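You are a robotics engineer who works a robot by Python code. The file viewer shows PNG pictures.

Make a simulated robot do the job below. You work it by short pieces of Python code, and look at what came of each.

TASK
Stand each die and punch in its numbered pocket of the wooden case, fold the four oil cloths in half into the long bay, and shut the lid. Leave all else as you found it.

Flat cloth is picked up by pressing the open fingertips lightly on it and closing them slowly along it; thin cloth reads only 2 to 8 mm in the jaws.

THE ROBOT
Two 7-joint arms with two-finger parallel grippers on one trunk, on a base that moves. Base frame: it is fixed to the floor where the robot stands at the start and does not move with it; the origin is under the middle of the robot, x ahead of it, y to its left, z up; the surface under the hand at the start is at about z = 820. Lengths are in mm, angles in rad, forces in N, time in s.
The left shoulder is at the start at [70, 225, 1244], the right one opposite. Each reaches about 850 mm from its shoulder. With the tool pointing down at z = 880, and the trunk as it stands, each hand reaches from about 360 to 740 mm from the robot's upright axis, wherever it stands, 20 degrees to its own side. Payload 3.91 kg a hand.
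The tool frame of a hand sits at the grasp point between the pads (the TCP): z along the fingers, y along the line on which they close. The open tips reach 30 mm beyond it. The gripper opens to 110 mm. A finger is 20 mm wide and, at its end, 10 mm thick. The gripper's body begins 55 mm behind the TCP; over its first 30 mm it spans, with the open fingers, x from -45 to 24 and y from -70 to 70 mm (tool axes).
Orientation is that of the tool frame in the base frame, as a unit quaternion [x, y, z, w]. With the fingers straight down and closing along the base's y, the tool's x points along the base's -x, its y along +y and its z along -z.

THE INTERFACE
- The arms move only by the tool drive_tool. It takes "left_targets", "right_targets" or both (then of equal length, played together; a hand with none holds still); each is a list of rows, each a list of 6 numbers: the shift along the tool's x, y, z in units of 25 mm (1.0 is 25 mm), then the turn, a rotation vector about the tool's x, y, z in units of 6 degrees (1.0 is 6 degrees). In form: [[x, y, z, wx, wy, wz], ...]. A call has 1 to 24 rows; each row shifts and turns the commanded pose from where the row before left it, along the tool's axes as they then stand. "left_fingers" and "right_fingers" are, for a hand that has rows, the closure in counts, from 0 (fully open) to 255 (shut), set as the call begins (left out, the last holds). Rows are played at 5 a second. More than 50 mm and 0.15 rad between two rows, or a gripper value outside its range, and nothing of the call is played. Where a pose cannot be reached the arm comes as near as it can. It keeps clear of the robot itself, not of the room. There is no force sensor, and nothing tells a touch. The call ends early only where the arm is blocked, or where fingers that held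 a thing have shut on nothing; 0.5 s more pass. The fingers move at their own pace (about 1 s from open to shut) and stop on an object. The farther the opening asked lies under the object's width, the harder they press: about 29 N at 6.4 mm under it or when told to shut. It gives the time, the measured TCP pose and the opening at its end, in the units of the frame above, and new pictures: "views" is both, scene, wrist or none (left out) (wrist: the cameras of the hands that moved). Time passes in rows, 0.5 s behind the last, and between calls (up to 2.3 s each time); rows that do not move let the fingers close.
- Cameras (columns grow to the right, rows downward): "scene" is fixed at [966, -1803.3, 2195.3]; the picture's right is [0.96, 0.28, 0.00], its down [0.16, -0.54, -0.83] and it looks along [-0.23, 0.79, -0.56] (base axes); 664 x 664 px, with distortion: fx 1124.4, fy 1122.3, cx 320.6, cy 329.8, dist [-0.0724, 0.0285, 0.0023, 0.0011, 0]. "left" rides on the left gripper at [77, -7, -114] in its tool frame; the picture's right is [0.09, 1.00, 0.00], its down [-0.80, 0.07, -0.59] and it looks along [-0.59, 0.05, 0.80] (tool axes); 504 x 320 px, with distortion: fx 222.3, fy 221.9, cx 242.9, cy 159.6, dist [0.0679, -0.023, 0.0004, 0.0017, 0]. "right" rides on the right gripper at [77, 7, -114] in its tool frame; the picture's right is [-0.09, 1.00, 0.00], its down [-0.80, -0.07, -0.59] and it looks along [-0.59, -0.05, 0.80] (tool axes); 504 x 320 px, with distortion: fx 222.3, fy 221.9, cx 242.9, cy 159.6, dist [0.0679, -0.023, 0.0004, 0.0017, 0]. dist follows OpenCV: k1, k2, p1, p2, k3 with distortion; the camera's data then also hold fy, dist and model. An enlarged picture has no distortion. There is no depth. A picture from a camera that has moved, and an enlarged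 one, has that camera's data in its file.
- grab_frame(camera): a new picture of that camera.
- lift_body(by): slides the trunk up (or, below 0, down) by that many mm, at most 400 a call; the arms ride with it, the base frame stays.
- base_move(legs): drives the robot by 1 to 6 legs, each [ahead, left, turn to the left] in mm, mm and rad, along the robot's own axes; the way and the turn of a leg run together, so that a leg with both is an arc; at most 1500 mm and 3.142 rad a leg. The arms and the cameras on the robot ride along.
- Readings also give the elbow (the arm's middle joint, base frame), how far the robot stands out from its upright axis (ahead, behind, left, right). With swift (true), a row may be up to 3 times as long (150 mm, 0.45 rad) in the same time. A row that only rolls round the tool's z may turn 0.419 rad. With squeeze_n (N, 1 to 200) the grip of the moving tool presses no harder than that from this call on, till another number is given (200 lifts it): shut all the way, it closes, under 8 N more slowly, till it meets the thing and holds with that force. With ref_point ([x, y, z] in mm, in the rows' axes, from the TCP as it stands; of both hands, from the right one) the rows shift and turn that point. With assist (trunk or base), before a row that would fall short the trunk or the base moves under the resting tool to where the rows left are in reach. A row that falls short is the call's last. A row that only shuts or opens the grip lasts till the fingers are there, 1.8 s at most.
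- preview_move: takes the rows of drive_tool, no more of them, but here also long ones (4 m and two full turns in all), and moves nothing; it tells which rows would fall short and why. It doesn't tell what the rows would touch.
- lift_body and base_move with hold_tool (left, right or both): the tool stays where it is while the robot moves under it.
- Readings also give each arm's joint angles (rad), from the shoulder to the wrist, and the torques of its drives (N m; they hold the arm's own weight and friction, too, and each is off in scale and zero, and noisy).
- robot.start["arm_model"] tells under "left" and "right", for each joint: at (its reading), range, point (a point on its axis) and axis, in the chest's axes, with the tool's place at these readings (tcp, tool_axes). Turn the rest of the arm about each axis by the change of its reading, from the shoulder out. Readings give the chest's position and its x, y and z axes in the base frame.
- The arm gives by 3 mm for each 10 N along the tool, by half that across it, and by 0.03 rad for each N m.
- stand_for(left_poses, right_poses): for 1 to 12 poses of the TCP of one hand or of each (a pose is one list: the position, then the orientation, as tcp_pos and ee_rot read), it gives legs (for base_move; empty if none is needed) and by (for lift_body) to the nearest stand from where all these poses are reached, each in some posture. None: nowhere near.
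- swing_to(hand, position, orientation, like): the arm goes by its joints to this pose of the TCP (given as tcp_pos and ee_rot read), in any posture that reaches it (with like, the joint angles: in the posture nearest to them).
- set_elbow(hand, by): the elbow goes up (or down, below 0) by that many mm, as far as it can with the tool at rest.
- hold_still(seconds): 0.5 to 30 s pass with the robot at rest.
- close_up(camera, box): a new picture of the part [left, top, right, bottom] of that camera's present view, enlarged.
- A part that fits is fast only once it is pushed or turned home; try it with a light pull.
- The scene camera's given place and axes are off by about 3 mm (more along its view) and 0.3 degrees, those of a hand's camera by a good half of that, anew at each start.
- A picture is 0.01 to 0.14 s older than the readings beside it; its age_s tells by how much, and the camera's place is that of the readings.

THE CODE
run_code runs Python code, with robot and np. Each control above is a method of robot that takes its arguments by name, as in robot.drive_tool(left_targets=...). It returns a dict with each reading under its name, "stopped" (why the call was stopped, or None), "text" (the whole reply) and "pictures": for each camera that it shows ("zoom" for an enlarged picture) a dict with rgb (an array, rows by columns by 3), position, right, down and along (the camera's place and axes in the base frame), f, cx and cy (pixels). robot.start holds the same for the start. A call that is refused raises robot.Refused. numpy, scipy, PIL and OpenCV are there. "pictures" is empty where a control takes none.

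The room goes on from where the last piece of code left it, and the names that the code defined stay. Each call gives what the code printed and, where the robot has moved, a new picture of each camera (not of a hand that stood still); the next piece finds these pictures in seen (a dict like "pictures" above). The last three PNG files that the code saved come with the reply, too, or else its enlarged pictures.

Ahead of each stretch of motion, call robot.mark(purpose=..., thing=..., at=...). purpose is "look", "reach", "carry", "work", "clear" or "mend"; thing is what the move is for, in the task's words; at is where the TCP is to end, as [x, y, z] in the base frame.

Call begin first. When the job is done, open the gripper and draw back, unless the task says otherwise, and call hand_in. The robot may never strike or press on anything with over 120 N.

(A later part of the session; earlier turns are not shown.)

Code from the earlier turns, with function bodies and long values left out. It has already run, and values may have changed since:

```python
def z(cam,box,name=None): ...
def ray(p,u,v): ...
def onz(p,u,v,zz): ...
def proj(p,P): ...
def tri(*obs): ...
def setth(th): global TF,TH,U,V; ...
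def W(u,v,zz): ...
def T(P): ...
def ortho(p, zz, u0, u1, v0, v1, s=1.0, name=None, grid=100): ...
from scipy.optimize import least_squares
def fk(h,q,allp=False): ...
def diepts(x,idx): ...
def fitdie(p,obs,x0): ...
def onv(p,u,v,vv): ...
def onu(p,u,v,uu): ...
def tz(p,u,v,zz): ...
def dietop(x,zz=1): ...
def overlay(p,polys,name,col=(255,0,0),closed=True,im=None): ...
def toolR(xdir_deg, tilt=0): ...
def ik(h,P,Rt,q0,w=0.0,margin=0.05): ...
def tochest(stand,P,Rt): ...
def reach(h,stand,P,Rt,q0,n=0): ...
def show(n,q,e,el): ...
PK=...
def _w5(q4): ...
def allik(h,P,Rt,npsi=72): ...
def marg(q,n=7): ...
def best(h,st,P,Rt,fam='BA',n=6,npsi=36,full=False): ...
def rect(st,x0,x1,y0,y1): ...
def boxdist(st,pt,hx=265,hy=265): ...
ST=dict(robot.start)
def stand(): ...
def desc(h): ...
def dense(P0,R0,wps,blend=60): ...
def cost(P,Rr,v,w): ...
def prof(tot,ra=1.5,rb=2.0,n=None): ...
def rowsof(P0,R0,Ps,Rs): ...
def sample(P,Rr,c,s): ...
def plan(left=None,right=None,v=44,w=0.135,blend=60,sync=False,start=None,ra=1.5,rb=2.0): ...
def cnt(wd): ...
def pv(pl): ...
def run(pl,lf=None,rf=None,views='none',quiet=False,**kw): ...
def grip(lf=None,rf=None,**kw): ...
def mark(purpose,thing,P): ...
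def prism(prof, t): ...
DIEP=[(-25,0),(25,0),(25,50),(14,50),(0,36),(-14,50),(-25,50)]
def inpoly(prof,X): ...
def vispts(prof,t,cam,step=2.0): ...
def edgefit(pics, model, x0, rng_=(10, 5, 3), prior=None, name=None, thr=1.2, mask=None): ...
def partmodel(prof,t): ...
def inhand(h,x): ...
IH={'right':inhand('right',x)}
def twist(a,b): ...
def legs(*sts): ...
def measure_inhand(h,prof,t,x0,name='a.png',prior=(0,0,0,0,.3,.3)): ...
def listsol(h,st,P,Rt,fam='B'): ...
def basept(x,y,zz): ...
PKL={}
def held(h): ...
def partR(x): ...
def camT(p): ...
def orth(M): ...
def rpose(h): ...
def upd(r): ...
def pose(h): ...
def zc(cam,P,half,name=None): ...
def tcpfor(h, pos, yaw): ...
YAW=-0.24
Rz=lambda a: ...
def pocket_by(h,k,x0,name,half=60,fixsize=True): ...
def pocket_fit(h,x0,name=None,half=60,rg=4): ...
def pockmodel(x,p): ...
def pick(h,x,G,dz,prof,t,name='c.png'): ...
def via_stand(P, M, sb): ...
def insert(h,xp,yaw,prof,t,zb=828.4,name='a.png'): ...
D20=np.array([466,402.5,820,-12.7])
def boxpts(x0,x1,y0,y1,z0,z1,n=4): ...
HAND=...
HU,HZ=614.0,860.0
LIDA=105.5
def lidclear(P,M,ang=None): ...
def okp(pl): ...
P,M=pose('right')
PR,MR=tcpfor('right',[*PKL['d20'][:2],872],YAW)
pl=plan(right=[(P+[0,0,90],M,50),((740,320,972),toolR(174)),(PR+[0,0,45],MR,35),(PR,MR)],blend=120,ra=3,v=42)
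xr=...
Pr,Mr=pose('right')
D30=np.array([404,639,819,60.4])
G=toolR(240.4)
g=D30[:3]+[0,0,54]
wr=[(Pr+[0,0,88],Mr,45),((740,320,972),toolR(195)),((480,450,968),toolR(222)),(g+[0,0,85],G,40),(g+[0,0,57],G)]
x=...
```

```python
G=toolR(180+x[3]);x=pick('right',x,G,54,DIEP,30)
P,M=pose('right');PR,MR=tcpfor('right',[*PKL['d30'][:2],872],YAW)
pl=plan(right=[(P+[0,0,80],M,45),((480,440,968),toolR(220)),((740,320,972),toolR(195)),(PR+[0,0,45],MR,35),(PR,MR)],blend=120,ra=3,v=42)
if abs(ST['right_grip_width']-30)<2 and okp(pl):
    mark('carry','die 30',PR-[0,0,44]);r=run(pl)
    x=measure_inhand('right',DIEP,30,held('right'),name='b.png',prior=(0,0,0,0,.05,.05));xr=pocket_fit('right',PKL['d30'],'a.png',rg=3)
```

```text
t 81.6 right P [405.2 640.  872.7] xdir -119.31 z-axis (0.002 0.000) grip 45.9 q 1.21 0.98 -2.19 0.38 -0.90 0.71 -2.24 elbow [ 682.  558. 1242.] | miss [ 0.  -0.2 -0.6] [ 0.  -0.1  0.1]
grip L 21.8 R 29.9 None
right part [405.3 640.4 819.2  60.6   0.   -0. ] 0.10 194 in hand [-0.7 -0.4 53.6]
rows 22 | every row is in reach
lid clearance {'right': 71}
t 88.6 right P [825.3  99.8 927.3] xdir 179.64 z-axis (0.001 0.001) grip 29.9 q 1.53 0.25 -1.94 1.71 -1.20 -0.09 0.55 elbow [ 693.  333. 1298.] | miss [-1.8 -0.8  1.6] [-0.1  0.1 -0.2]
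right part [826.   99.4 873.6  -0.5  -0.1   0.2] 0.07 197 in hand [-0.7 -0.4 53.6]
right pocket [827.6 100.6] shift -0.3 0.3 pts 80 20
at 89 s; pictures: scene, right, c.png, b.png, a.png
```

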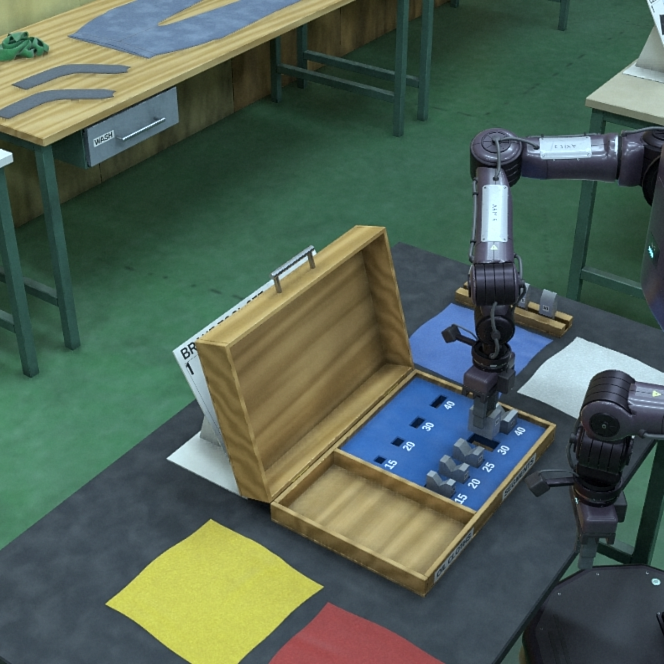

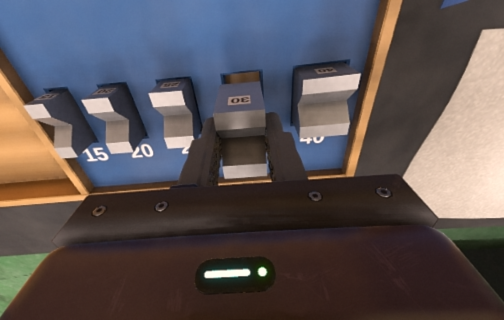

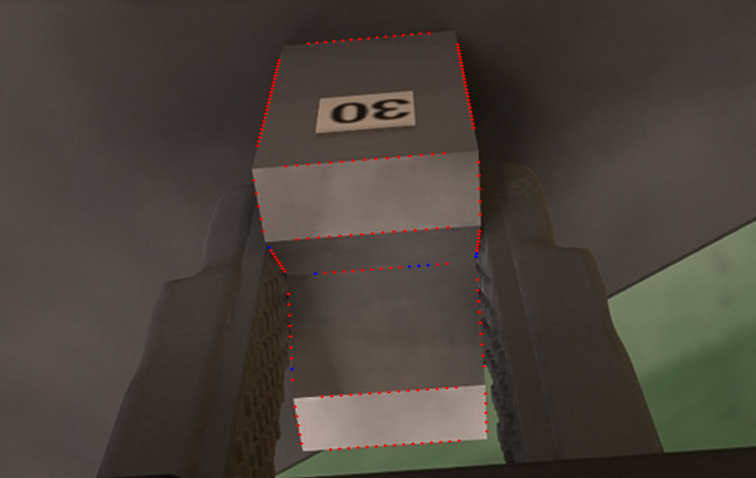

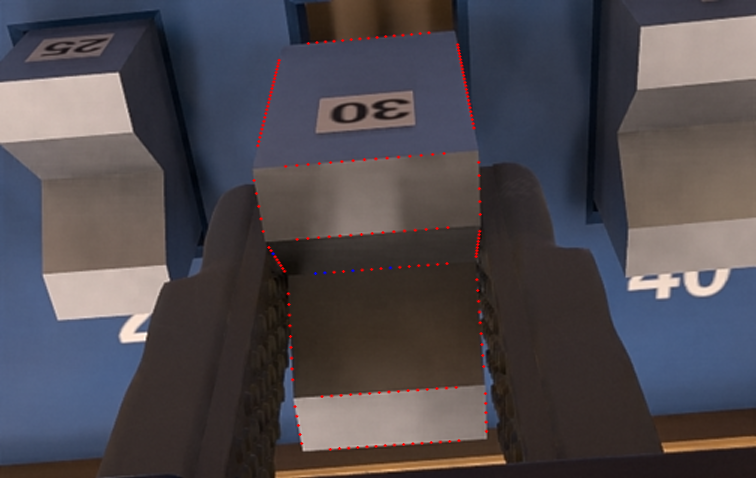

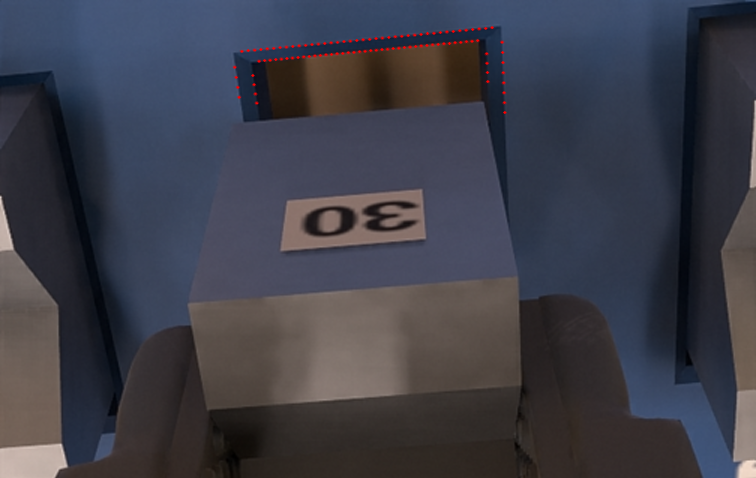

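```python
x=insert('right',xr,YAW,DIEP,30,name='b.png')
Pr,Mr=pose('right');G=toolR(180.3);g=np.array([679.5,563,890])
wr=[(Pr+[0,0,88],Mr,45),((715,350,972),G),(g+[0,0,85],G,30),(g+[0,0,62],G)]
if x[2]<829.5 and okp(plan(right=wr,blend=120)):
    mark('clear','die 30',Pr+[0,0,85]);grip(rf=46);HELD={}
    mark('reach','punch 15',g);r=run(plan(right=wr,blend=120))
    zz_=zc('right',(679.5,563,870),75,'a.png');zw=z('right',[140,0,350,133],'c.png')
```

```text
t 90.2 right P [826.6 101.1 883. ] xdir 179.69 z-axis (0.001 0.001) grip 30.1 q 1.45 0.22 -2.00 1.63 -1.13 -0.15 0.50 elbow [ 699.  327. 1273.] | miss [-0.1  0.2  1. ] [-0.1  0.2 -0.2]
right part [827.2 100.6 825.5  -0.3  -0.2   0. ] 0.17 184 in hand [-0.6 -0.5 57.5]
change [ 0.1 -0.1  3.9]
rows 15 | every row is in reach
lid clearance {'right': 87}
grip L 21.8 R 45.9 None
t 95.4 right P [678.1 561.7 949.7] xdir -179.32 z-axis (-0.004 -0.002) grip 45.9 q 1.40 1.96 -1.84 2.12 -1.16 -0.16 -0.81 elbow [ 861.  754. 1329.] | miss [-1.4 -1.3 -2.3] [-0.1  0.2  0.4]
at 95 s; pictures: scene, right, b.png, a.png, c.png
```

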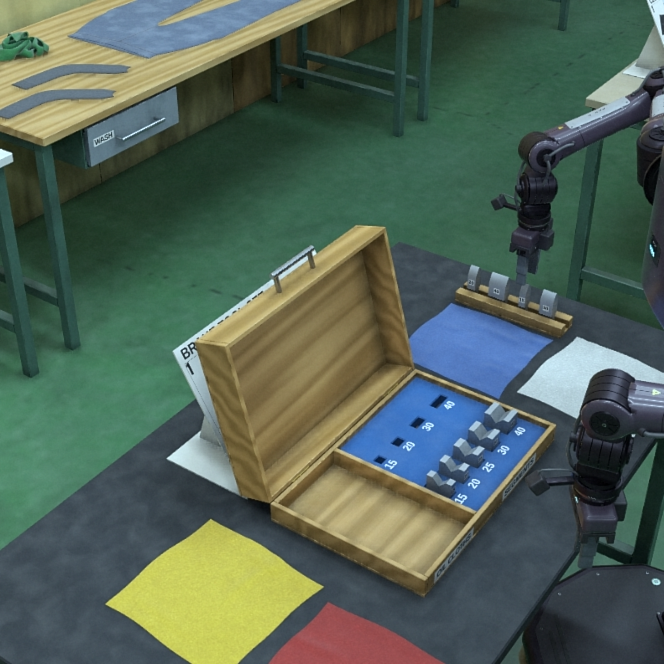

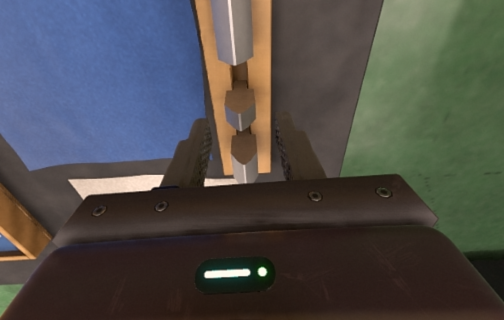

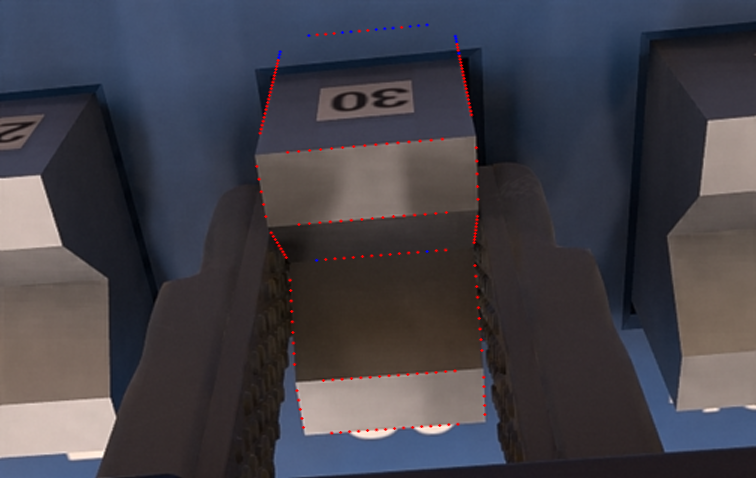

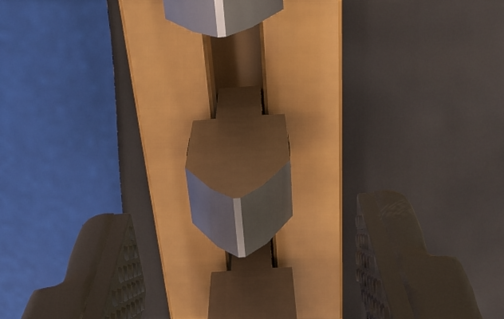

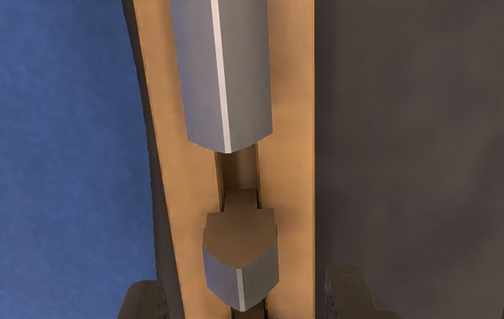

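```python
zs=z('scene',[415,390,535,510],'a.png')
for k in(15,20,25,30,40):
    x0=[PK['d%d'%k][0],PK['d%d'%k][1],827,0]
    x,e,n=edgefit([zs],partmodel(DIEP,k),x0,prior=[3,3,0,0],rng_=(6,4,3),mask=lambda P,q,p:P[:,2]>858);print(k,x,e,n)
obs=[((-1,'tb',-1),(217,87)),((1,'tb',-1),(260,86)),((-1,'bb',-1),(193,120)),((1,'bb',-1),(287,114)),((-1,'sh',-1),(187,166)),((1,'sh',-1),(290,160)),((-1,'tip',-1),(233,197)),((1,'tip',-1),(242,196)),((-1,'sh',1),(191,221)),((1,'sh',1),(292,215)),((-1,'tip',1),(237,257)),((1,'tip',1),(245,256))]
def pp(y):
    d={'tb':(y[2],y[3]),'bb':(y[4],y[5]),'sh':(y[4],y[6]),'tip':(y[7],y[8])}
    return np.array([[y[0]+e*7.5,y[1]+s*d[k][0]/2,d[k][1]] for (s,k,e),_ in obs])
s_=least_squares(lambda y:np.r_[(proj(zz_,pp(y)@TF.T)-np.array([o[1] for o in obs])).ravel(),(y[8]-907.2)*3],[679,563,13,824,24,852,892,2,907]);print(np.round(s_.x,2).tolist(),np.abs(s_.fun).max())
z('scene',[505,275,565,335],'b.png')
```

```text
15 [824.9 -55.7 824.9   0. ] 0.23921382006361924 116
20 [824.4  -8.6 825.8   0.3] 0.24201638315348162 128
25 [824.4  43.4 827.7  -0.4] 0.23813003644380076 146
30 [824.4 101.4 827.6  -0. ] 0.2085300485294646 161
40 [824.  169.8 825.9   0.4] 0.23469198091673404 184
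[680.27, 559.19, 13.46, 825.27, 26.08, 853.69, 887.16, 1.98, 907.24] 2.0816550768618356
at 95 s; pictures: a.png, b.png
```

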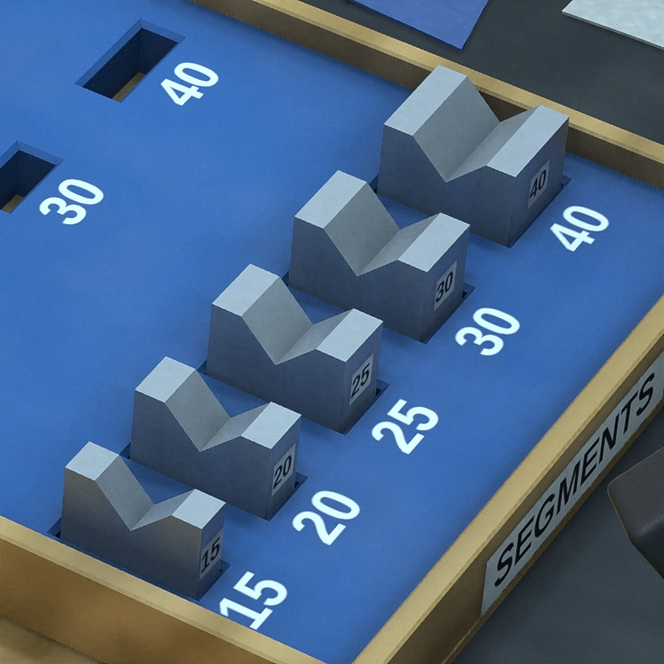

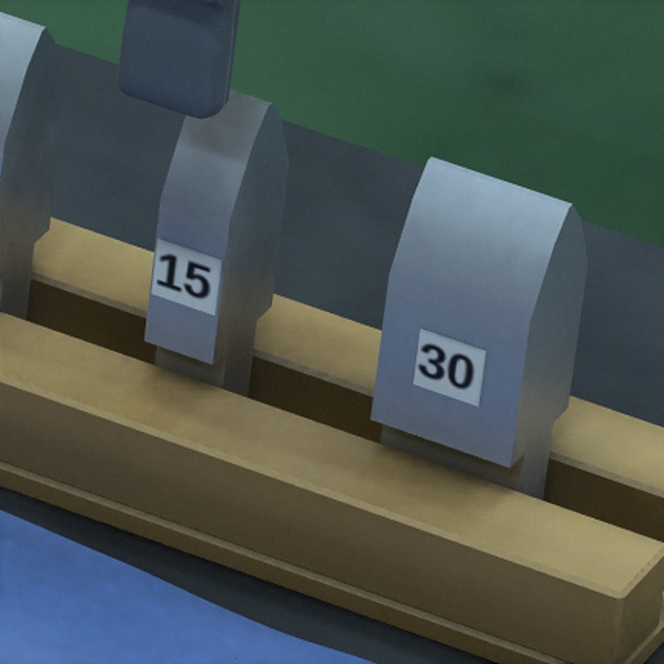

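```python
print([onu(zz_,*q,672.8) for q in[(208,186),(268,183),(216,119),(263,115)]])
PUP=[(-6.5,0),(6.5,0),(6.5,28),(13,28),(13,62),(7,75),(1,82),(-1,82),(-7,75),(-13,62),(-13,28),(-6.5,28)]
x,e,n=edgefit([zz_],partmodel(PUP,15),[680.3,559.2,825.3,90,0,0],rng_=(5,3,2),name='a.png',prior=[0,0,0,0,.3,.3]);print(x,e,n)
xpu=x.copy()
```

```text
[array([672.8, 552.5, 899.9]), array([672.8, 566.5, 900.6]), array([672.8, 552.6, 853.7]), array([672.8, 565.9, 853.3])]
[679.9 558.8 826.2  89.8  -0.1   0.3] 0.253584627039247 162
at 95 s; pictures: a.png
```

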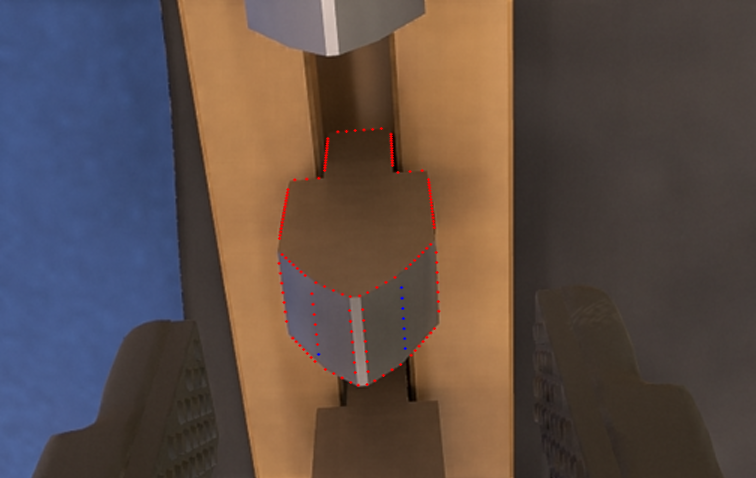

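```python
for k,(a,b) in {15:(697.3,-53.3),20:(697.5,9.0),30:(697.9,78.3),40:(698.2,158.1)}.items(): PKL['p%d'%k]=np.array([a,b,848,YAW,19,k+6,2.])
def measure_inhand(h,prof,t,x0,name='a.png',prior=(0,0,0,0,.3,.3),rng_=(10,5,3)):
    zz_=zc(h,np.array(x0[:3])+partR(np.array(x0,float))@[0,0,max(b for a,b in prof)*0.55],92)
    x,e,n=edgefit([zz_],partmodel(prof,t),x0,name=name,prior=list(prior),rng_=rng_);IH[h]=inhand(h,x)
    print(h,'part',x,'%.2f'%e,n,'in hand',IH[h][0]);return x
def carry_punch(k,x):
    G=toolR(90+x[3]);x=pick('right',x,G,64,PUP,k)
    P,M=pose('right');PR,MR=tcpfor('right',[*PKL['p%d'%k][:2],874],180+YAW)
    pl=plan(right=[(P+[0,0,75],M,30),((P[0]+10,470,968),Rz(12)@M),((705,max(260,PR[1]+120),968),Rz(65)@M),(PR+[0,0,30],MR,30),(PR,MR)],blend=100,ra=3,v=42,w=0.145)
    if abs(ST['right_grip_width']-26)<2.5 and okp(pl):
        mark('carry','punch %d'%k,PR-[0,0,48]);r=run(pl)
        x=measure_inhand('right',PUP,k,held('right'),name='b.png',prior=(0,0,0,0,.05,.05));return pocket_fit('right',PKL['p%d'%k],'a.png',rg=3,half=50)
xr=carry_punch(15,xpu)
```

```text
t 96.6 right P [679.9 558.4 889.6] xdir 179.79 z-axis (-0.002 -0.002) grip 45.9 q 1.32 1.83 -2.00 2.01 -0.93 -0.21 -0.81 elbow [ 827.  740. 1324.] | miss [ 0.  -0.4 -0.6] [-0.1  0.1  0. ]
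grip L 21.8 R 25.7 None
right part [680.  558.4 825.2  89.7   0.1   0.1] 0.26 157 in hand [-0.2 -0.4 65.1]
rows 21 | every row is in reach
lid clearance {'right': 48}
t 102.4 right P [694.3 -57.9 940. ] xdir -90.42 z-axis (-0.002 -0.004) grip 25.7 q 1.49 -0.34 -2.30 0.45 -1.13 0.58 -1.52 elbow [ 811.  211. 1283.] | miss [-2.7 -4.2  0.9] [-0.3  0.1 -0.3]
right part [694.7 -57.9 874.8 179.6   0.4   0.1] 0.24 156 in hand [-0.3 -0.5 65.2]
right pocket [697.6 -51.1] shift 0.3 2.2 pts 59 80
at 102 s; pictures: scene, right, c.png, b.png, a.png
```

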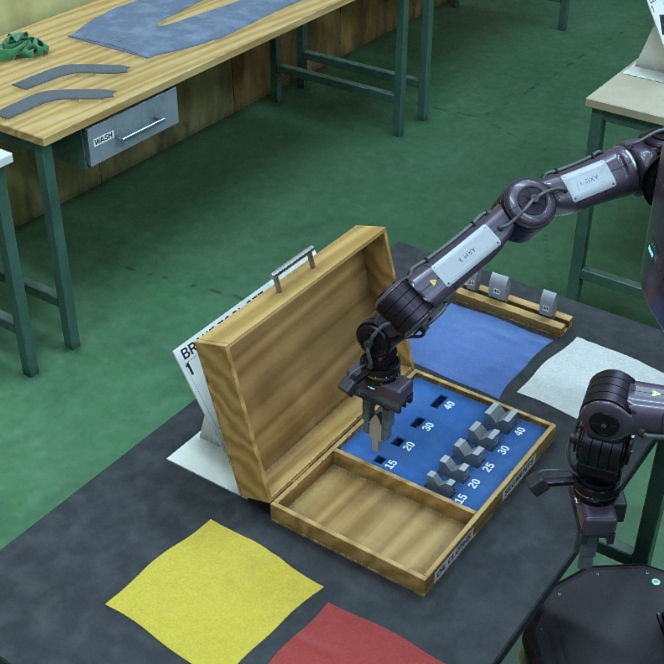

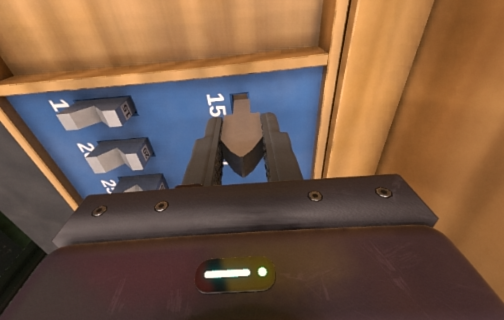

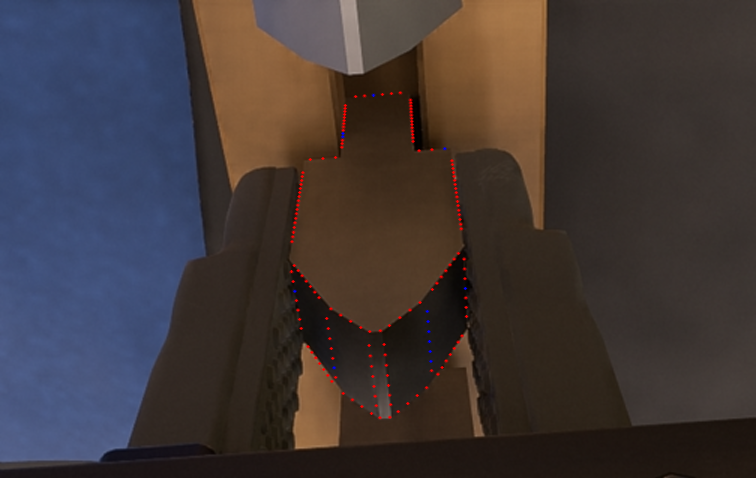

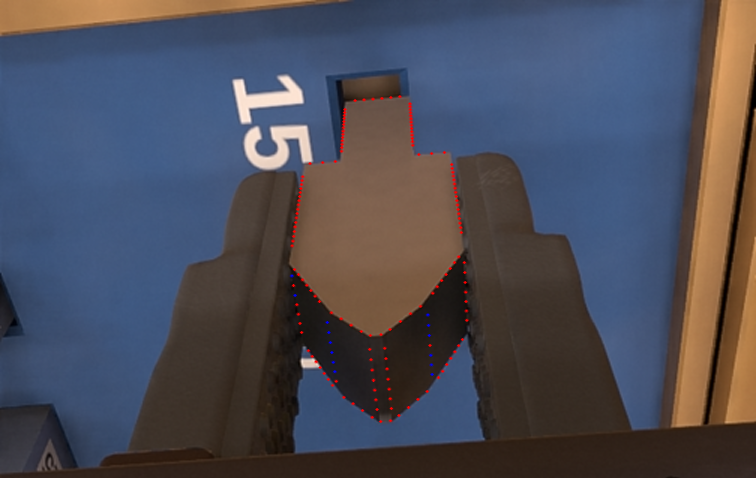

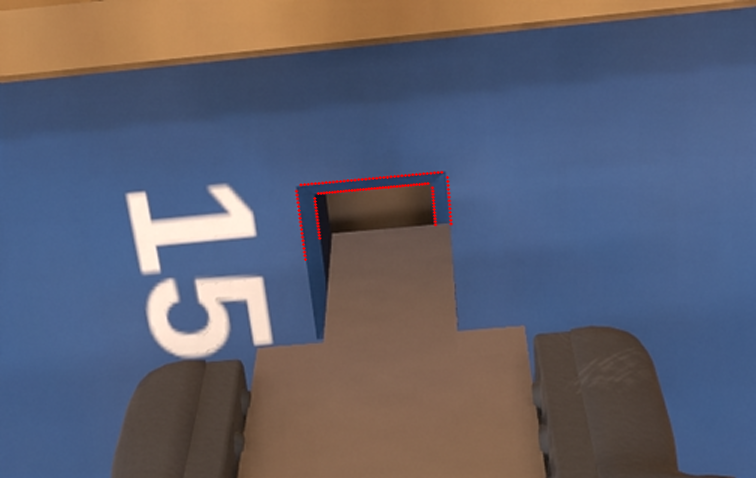

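```python
def insert(h,xp,yaw,prof,t,zb=826.5,name='a.png'):
    b,MR=tcpfor(h,[*xp[:2],857],yaw)
    pl=plan(**{h:[(b,MR,0),(b+[0,0,zb-857],MR)]},v=9)
    if not okp(pl): return None
    r=run(pl);old=IH[h]
    x=measure_inhand(h,prof,t,held(h),name=name,prior=(0,0,0,0,.05,.05));print('change',IH[h][0]-old[0]);return x
x=insert('right',xr,180+YAW,PUP,15)
```

```text
rows 8 | every row is in reach
lid clearance {'right': 36}
t 105.5 right P [697.4 -49.4 891.8] xdir -90.08 z-axis (0.001 0.001) grip 25.7 q 1.44 -0.33 -2.45 0.50 -0.96 0.63 -1.38 elbow [ 810.  215. 1265.] | miss [0.  2.1 0.1] [-0.1 -0.2  0.2]
right part [697.9 -49.2 826.6 180.1   0.3   0.3] 0.28 143 in hand [-0.1 -0.4 65.2]
change [0.2 0.  0. ]
at 106 s; pictures: scene, right, a.png
```

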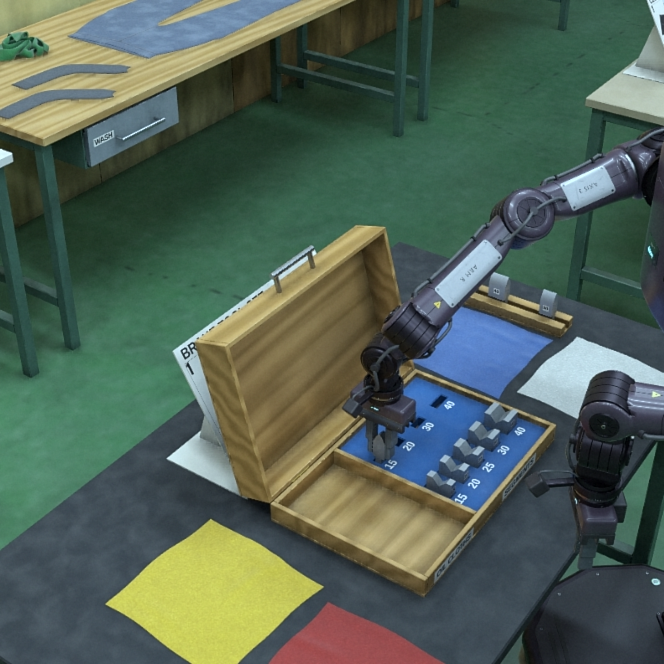

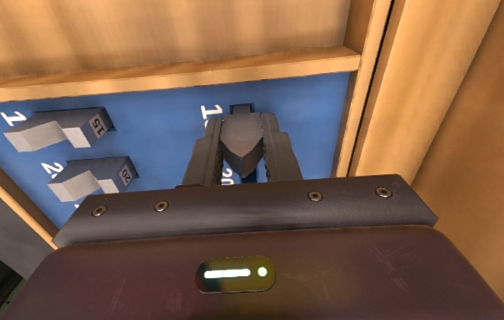

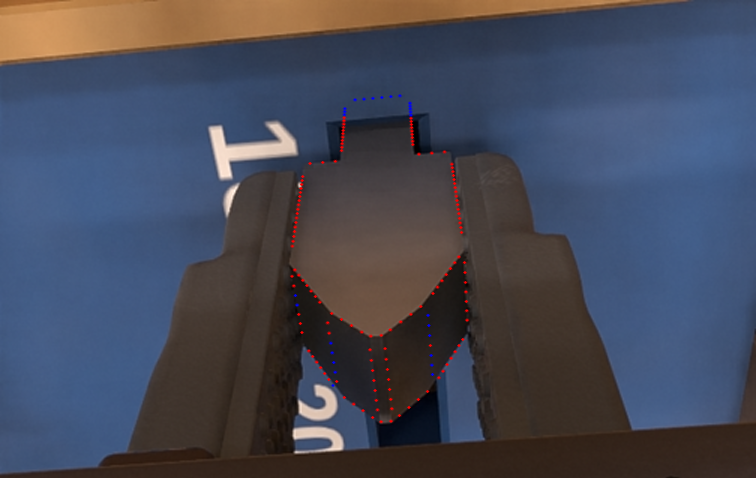

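```python
xx=pocket_fit('right',xr,None,rg=3,half=50)
def next_punch(kprev,k,uu):
    global HELD
    Pr,Mr=pose('right');G=toolR(179.8);g=np.array([uu,558.8,890])
    wr=[(Pr+[0,0,72],Mr,30),((700,max(240,Pr[1]+110),965),toolR(245)),((uu+15,450,968),toolR(192)),(g+[0,0,80],G,30),(g+[0,0,62],G)]
    if okp(plan(right=wr,blend=100,w=0.145)):
        mark('clear','punch %d'%kprev,Pr+[0,0,72]);grip(rf=44);HELD={}
        mark('reach','punch %d'%k,g);r=run(plan(right=wr,blend=100,w=0.145))
        zz_=zc('right',(uu,558.8,870),75)
        x,e,n=edgefit([zz_],partmodel(PUP,k),[uu,558.8,825.5,90,0,0],rng_=(14,8,4,2),name='a.png',prior=[0,0,1,0,.6,.6]);print(x,e,n);return x
xpu=next_punch(15,20,554.3)
```

```text
code35:20: RuntimeWarning: Mean of empty slice.
  su=np.array([sc(d,0)[isu].mean() for d in ds]);sv=np.array([sc(0,d)[~isu].mean() for d in ds]);du=ds[su.argmax()];dv=ds[sv.argmax()]
numpy/_core/_methods.py:144: RuntimeWarning: invalid value encountered in scalar divide
  ret = ret.dtype.type(ret / rcount)
right pocket [694.6 -54.1] shift -3.0 -3.0 pts 0 0
rows 20 | every row is in reach
lid clearance {'right': 26}
grip L 21.8 R 43.7 None
t 112.1 right P [554.8 558.3 948.7] xdir 179.81 z-axis (0.002 -0.002) grip 43.7 q 1.71 1.66 -2.04 1.65 -1.24 -0.04 -0.92 elbow [ 781.  712. 1308.] | miss [ 0.5 -0.5 -3.3] [-0.1 -0.1  0. ]
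[554.6 559.2 825.2  89.9   0.    0.3] 0.22828113082368895 177
at 112 s; pictures: scene, right, a.png
```

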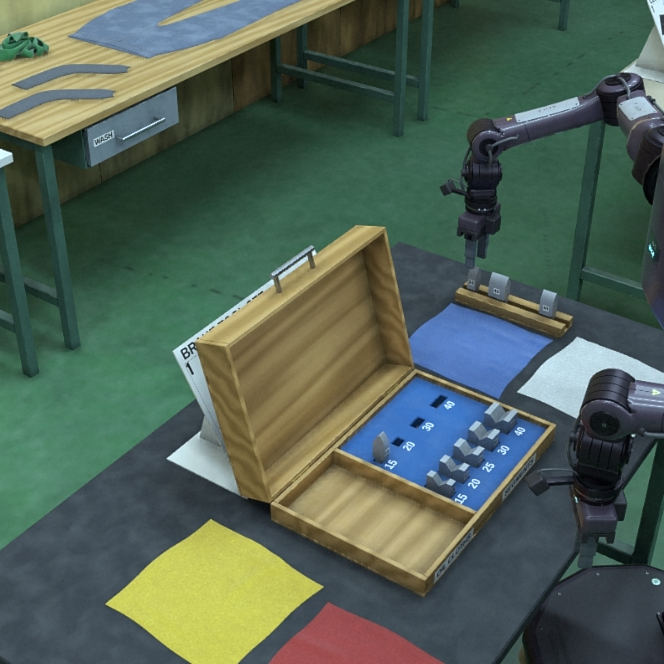

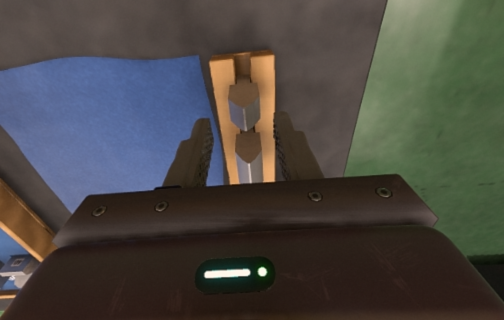

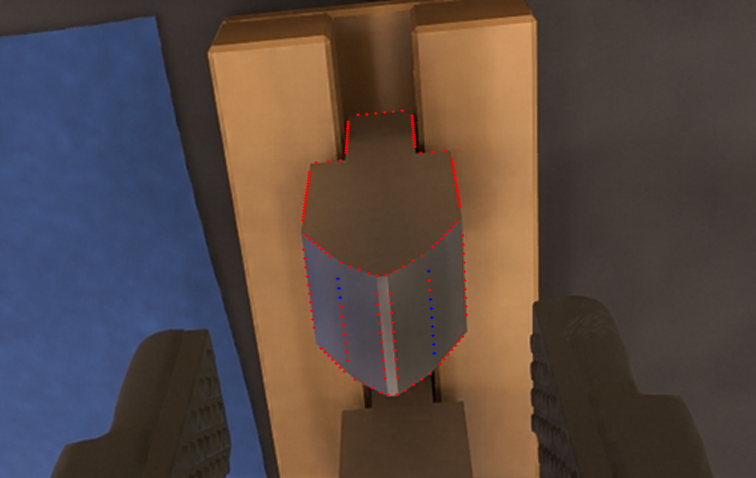

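```python
def carry_punch(k,x):
    G=toolR(90+x[3]);x=pick('right',x,G,64,PUP,k)
    P,M=pose('right');PR,MR=tcpfor('right',[*PKL['p%d'%k][:2],874],180+YAW)
    pl=plan(right=[(P+[0,0,78],M,30),((P[0]+0.3*(710-P[0]),455,968),Rz(15)@M),((712,max(270,PR[1]+130),968),Rz(65)@M),(PR+[0,0,30],MR,30),(PR,MR)],blend=100,ra=3,v=42,w=0.145)
    if abs(ST['right_grip_width']-26)<2.5 and okp(pl):
        mark('carry','punch %d'%k,PR-[0,0,48]);r=run(pl)
        x=measure_inhand('right',PUP,k,held('right'),name='b.png',prior=(0,0,0,0,.05,.05));return pocket_fit('right',PKL['p%d'%k],'a.png',rg=3.5,half=50)
xr=carry_punch(20,xpu)
```

```text
t 113.4 right P [555.5 559.1 889. ] xdir 179.79 z-axis (0.003 -0.002) grip 43.7 q 1.57 1.56 -2.13 1.57 -1.00 0.01 -0.90 elbow [ 759.  694. 1307.] | miss [ 0.9 -0.1 -0.1] [-0.1 -0.2 -0.1]
grip L 21.8 R 25.7 None
right part [554.9 558.7 825.1  89.7   0.1   0.2] 0.31 166 in hand [ 0.8 -0.4 63.9]
rows 20 | every row is in reach
lid clearance {'right': 43}
t 119.2 right P [697.5   8.  936.9] xdir -90.09 z-axis (-0.003 0.007) grip 25.7 q 1.55 0.03 -2.01 1.01 -1.19 0.21 -1.45 elbow [ 728.  279. 1304.] | miss [ 0.3 -1.3 -1.1] [0.  0.1 0.1]
right part [697.8   7.8 872.9 180.   -0.1   0. ] 0.23 170 in hand [ 0.7 -0.5 64. ]
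right pocket [697.9  10.9] shift 0.4 1.9 pts 64 80
at 119 s; pictures: scene, right, c.png, b.png, a.png
```

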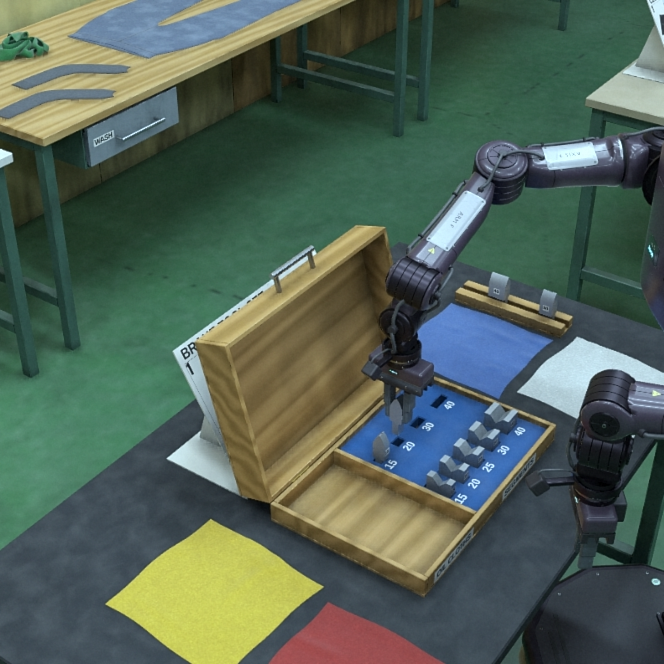

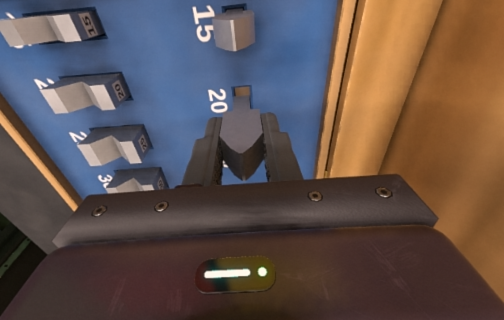

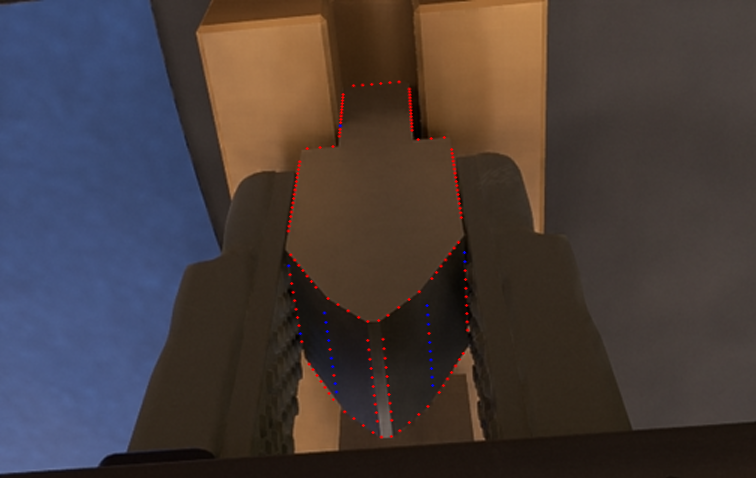

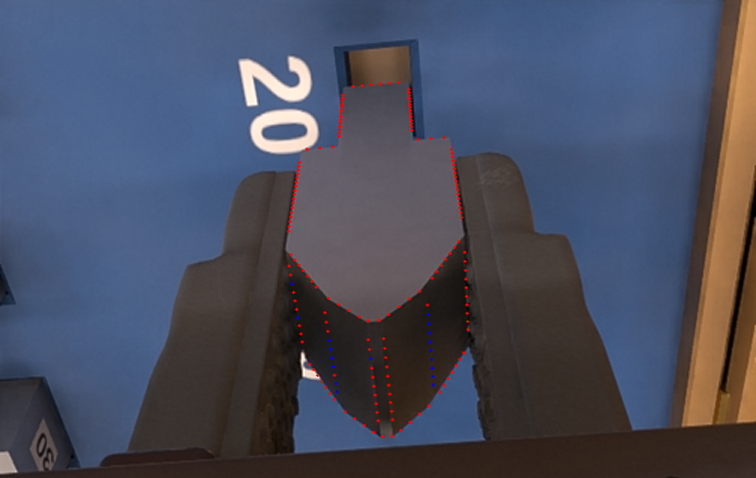

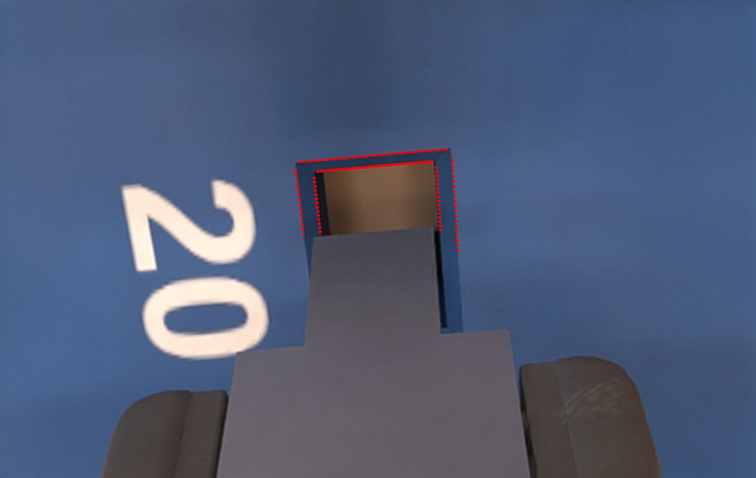

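```python
def next_punch(kprev,k,uu):
    global HELD
    Pr,Mr=pose('right');G=toolR(179.8);g=np.array([uu,558.8,890])
    wr=[(Pr+[0,0,72],Mr,30),((715,max(260,Pr[1]+120),965),toolR(248)),((uu+0.3*(710-uu),455,970),toolR(194)),(g+[0,0,82],G,30),(g+[0,0,64],G)]
    if okp(plan(right=wr,blend=100,w=0.145)):
        mark('clear','punch %d'%kprev,Pr+[0,0,72]);grip(rf=44);HELD={}
        mark('reach','punch %d'%k,g);r=run(plan(right=wr,blend=100,w=0.145))
        zz_=zc('right',(uu,558.8,870),75)
        x,e,n=edgefit([zz_],partmodel(PUP,k),[uu,558.8,825.5,90,0,0],rng_=(14,8,4,2),name='a.png',prior=[0,0,1,0,.6,.6]);print(x,e,n);return x
for k in('p30','p40'): PKL[k][1]+=1.8
x=insert('right',xr,180+YAW,PUP,20,name='b.png')
if x is not None and x[2]<828: xpu=next_punch(20,30,736.8)
```

```text
rows 7 | every row is in reach
lid clearance {'right': 36}
t 121.7 right P [697.4  12.9 891.7] xdir -90.12 z-axis (-0.004 0.006) grip 25.7 q 1.47 0.01 -2.05 0.94 -1.11 0.18 -1.48 elbow [ 734.  276. 1278.] | miss [-0.3  1.6  1.2] [-0.   0.   0.2]
right part [697.5  12.4 827.7 180.    0.1  -0.1] 0.24 165 in hand [ 0.8 -0.4 64. ]
change [0.1 0.1 0. ]
rows 19 | every row is in reach
lid clearance {'right': 40}
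grip L 21.8 R 43.7 None
t 127.8 right P [738.8 557.5 953.5] xdir 179.54 z-axis (-0.000 -0.001) grip 43.7 q 1.42 2.11 -1.91 2.31 -1.16 -0.25 -0.76 elbow [ 903.  765. 1332.] | miss [ 2.  -1.3 -0.5] [-0.1  0.  -0.3]
[736.7 558.7 825.4  89.8   0.1   0.3] 0.2265708125600465 196
at 128 s; pictures: scene, right, b.png, a.png
```

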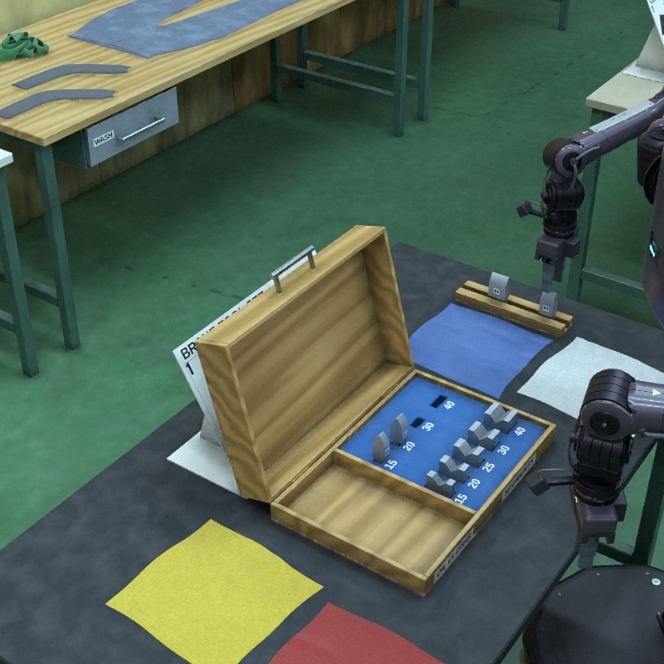

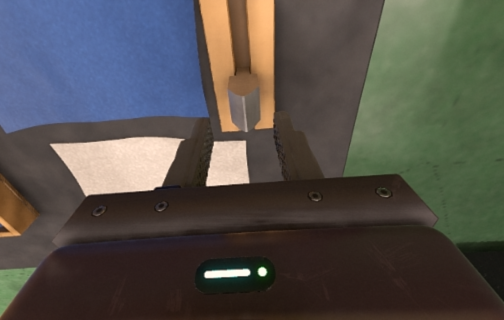

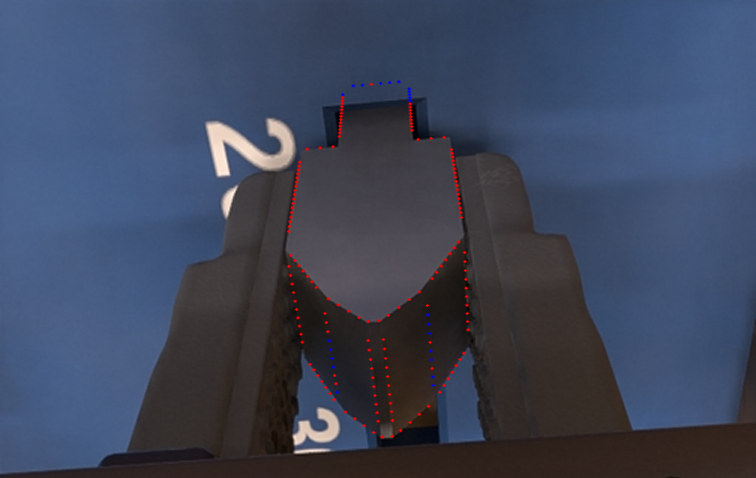

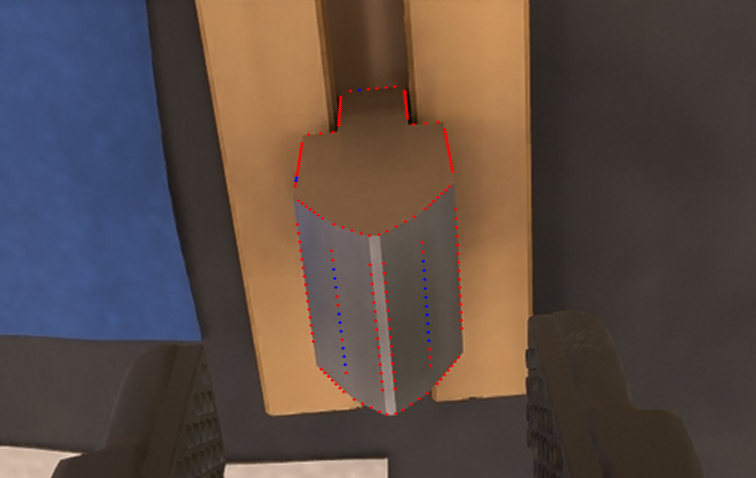

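```python
xr=carry_punch(30,xpu)
```

```text
t 129.0 right P [737.3 559.  889.3] xdir -179.97 z-axis (0.002 0.001) grip 43.7 q 1.40 1.96 -2.15 2.17 -0.90 -0.33 -0.84 elbow [ 864.  755. 1324.] | miss [ 0.6  0.4 -0.1] [ 0.1 -0.1  0.2]
grip L 21.8 R 25.7 None
right part [736.8 558.4 825.4  89.8   0.4   0.3] 0.26 192 in hand [ 0.2 -0.5 64.4]
rows 18 | every row is in reach
lid clearance {'right': 49}
t 134.9 right P [695.9  80.7 937. ] xdir -90.34 z-axis (-0.009 0.007) grip 25.7 q 1.56 0.31 -1.95 1.38 -1.20 0.05 -1.39 elbow [ 684.  349. 1308.] | miss [-1.7  0.8 -1.4] [ 0.1  0.3 -0.3]
right part [695.8  81.  872.7 179.7  -0.2  -0.3] 0.24 199 in hand [ 0.1 -0.5 64.3]
right pocket [697.8  80.5] shift -0.1 0.4 pts 50 80
at 135 s; pictures: scene, right, c.png, b.png, a.png
```

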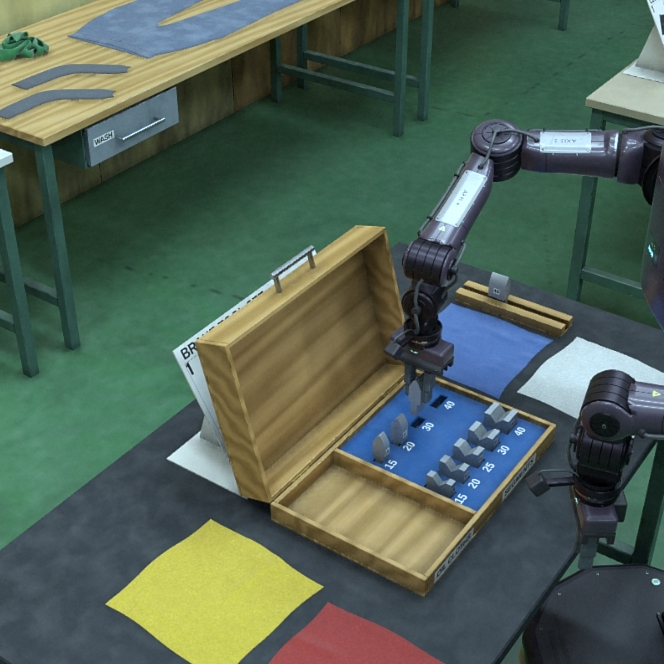

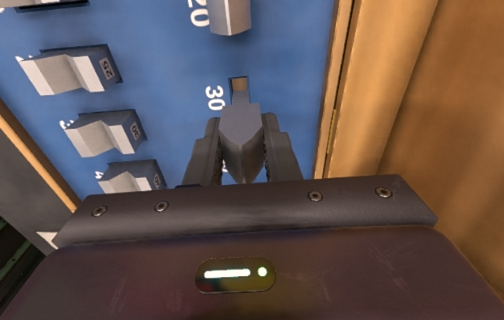

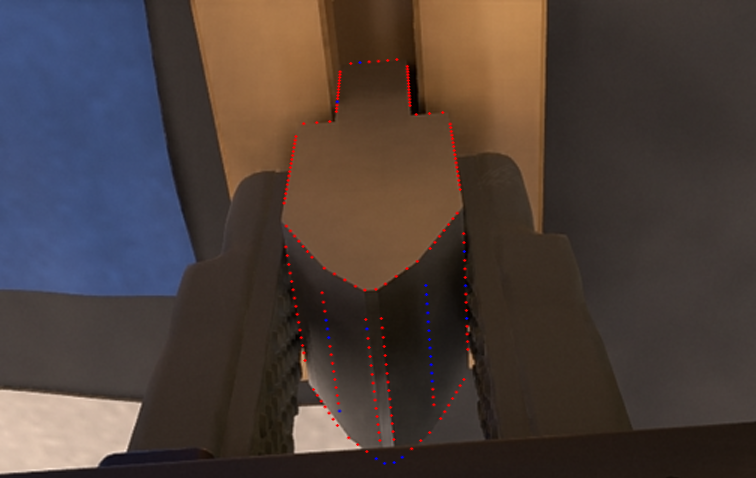

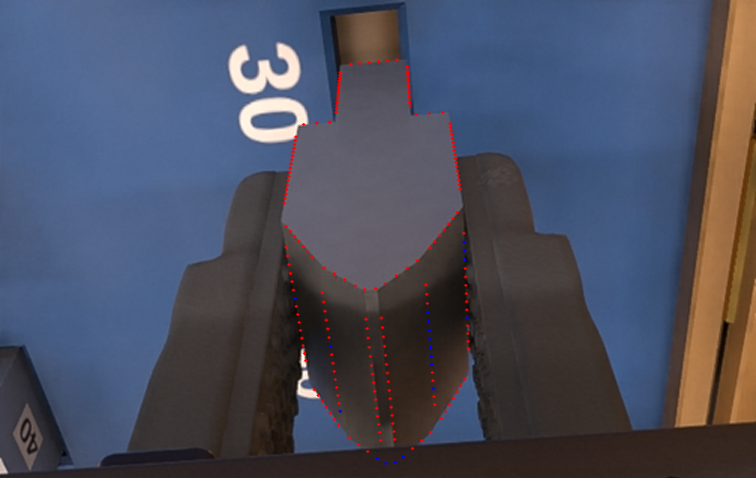

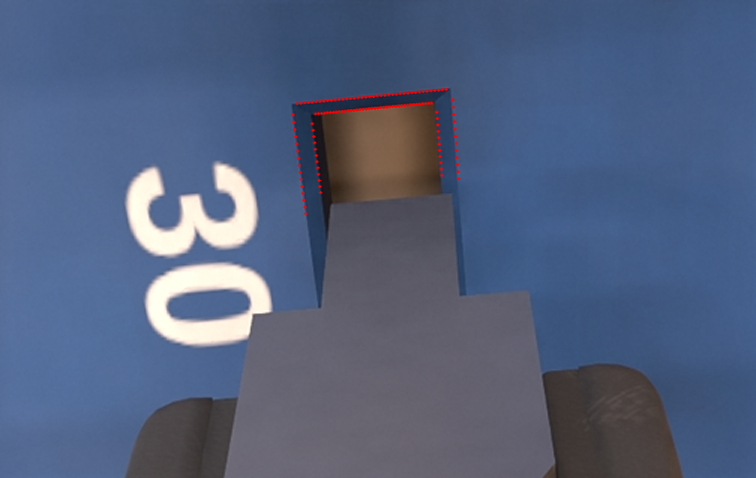

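```python
xr[0]+=0.2;xr[1]-=0.3
x=insert('right',xr,180+YAW,PUP,30,name='b.png')
if x is not None and x[2]<828.5: xpu=next_punch(30,40,617.9)
```

```text
rows 7 | every row is in reach
lid clearance {'right': 36}
t 136.8 right P [698.1  80.2 891.4] xdir -90.00 z-axis (-0.002 0.006) grip 25.7 q 1.48 0.27 -1.99 1.29 -1.12 0.03 -1.43 elbow [ 690.  340. 1282.] | miss [0.3 0.2 0.5] [ 0.1 -0.1  0.3]
right part [ 698.4   80.4  827.  -180.    -0.     0. ] 0.25 185 in hand [ 0.2 -0.4 64.4]
change [0.1 0.  0.1]
rows 17 | every row is in reach
lid clearance {'right': 41}
grip L 21.8 R 43.7 None
t 142.2 right P [618.5 558.1 951.6] xdir 179.80 z-axis (0.003 -0.002) grip 43.7 q 1.65 1.83 -1.98 1.90 -1.26 -0.12 -0.85 elbow [ 824.  738. 1305.] | miss [ 0.6 -0.7 -2.4] [-0.1 -0.2  0. ]
[617.9 558.8 825.5  89.9   0.1   0.3] 0.2433328419435813 223
at 142 s; pictures: scene, right, b.png, a.png
```

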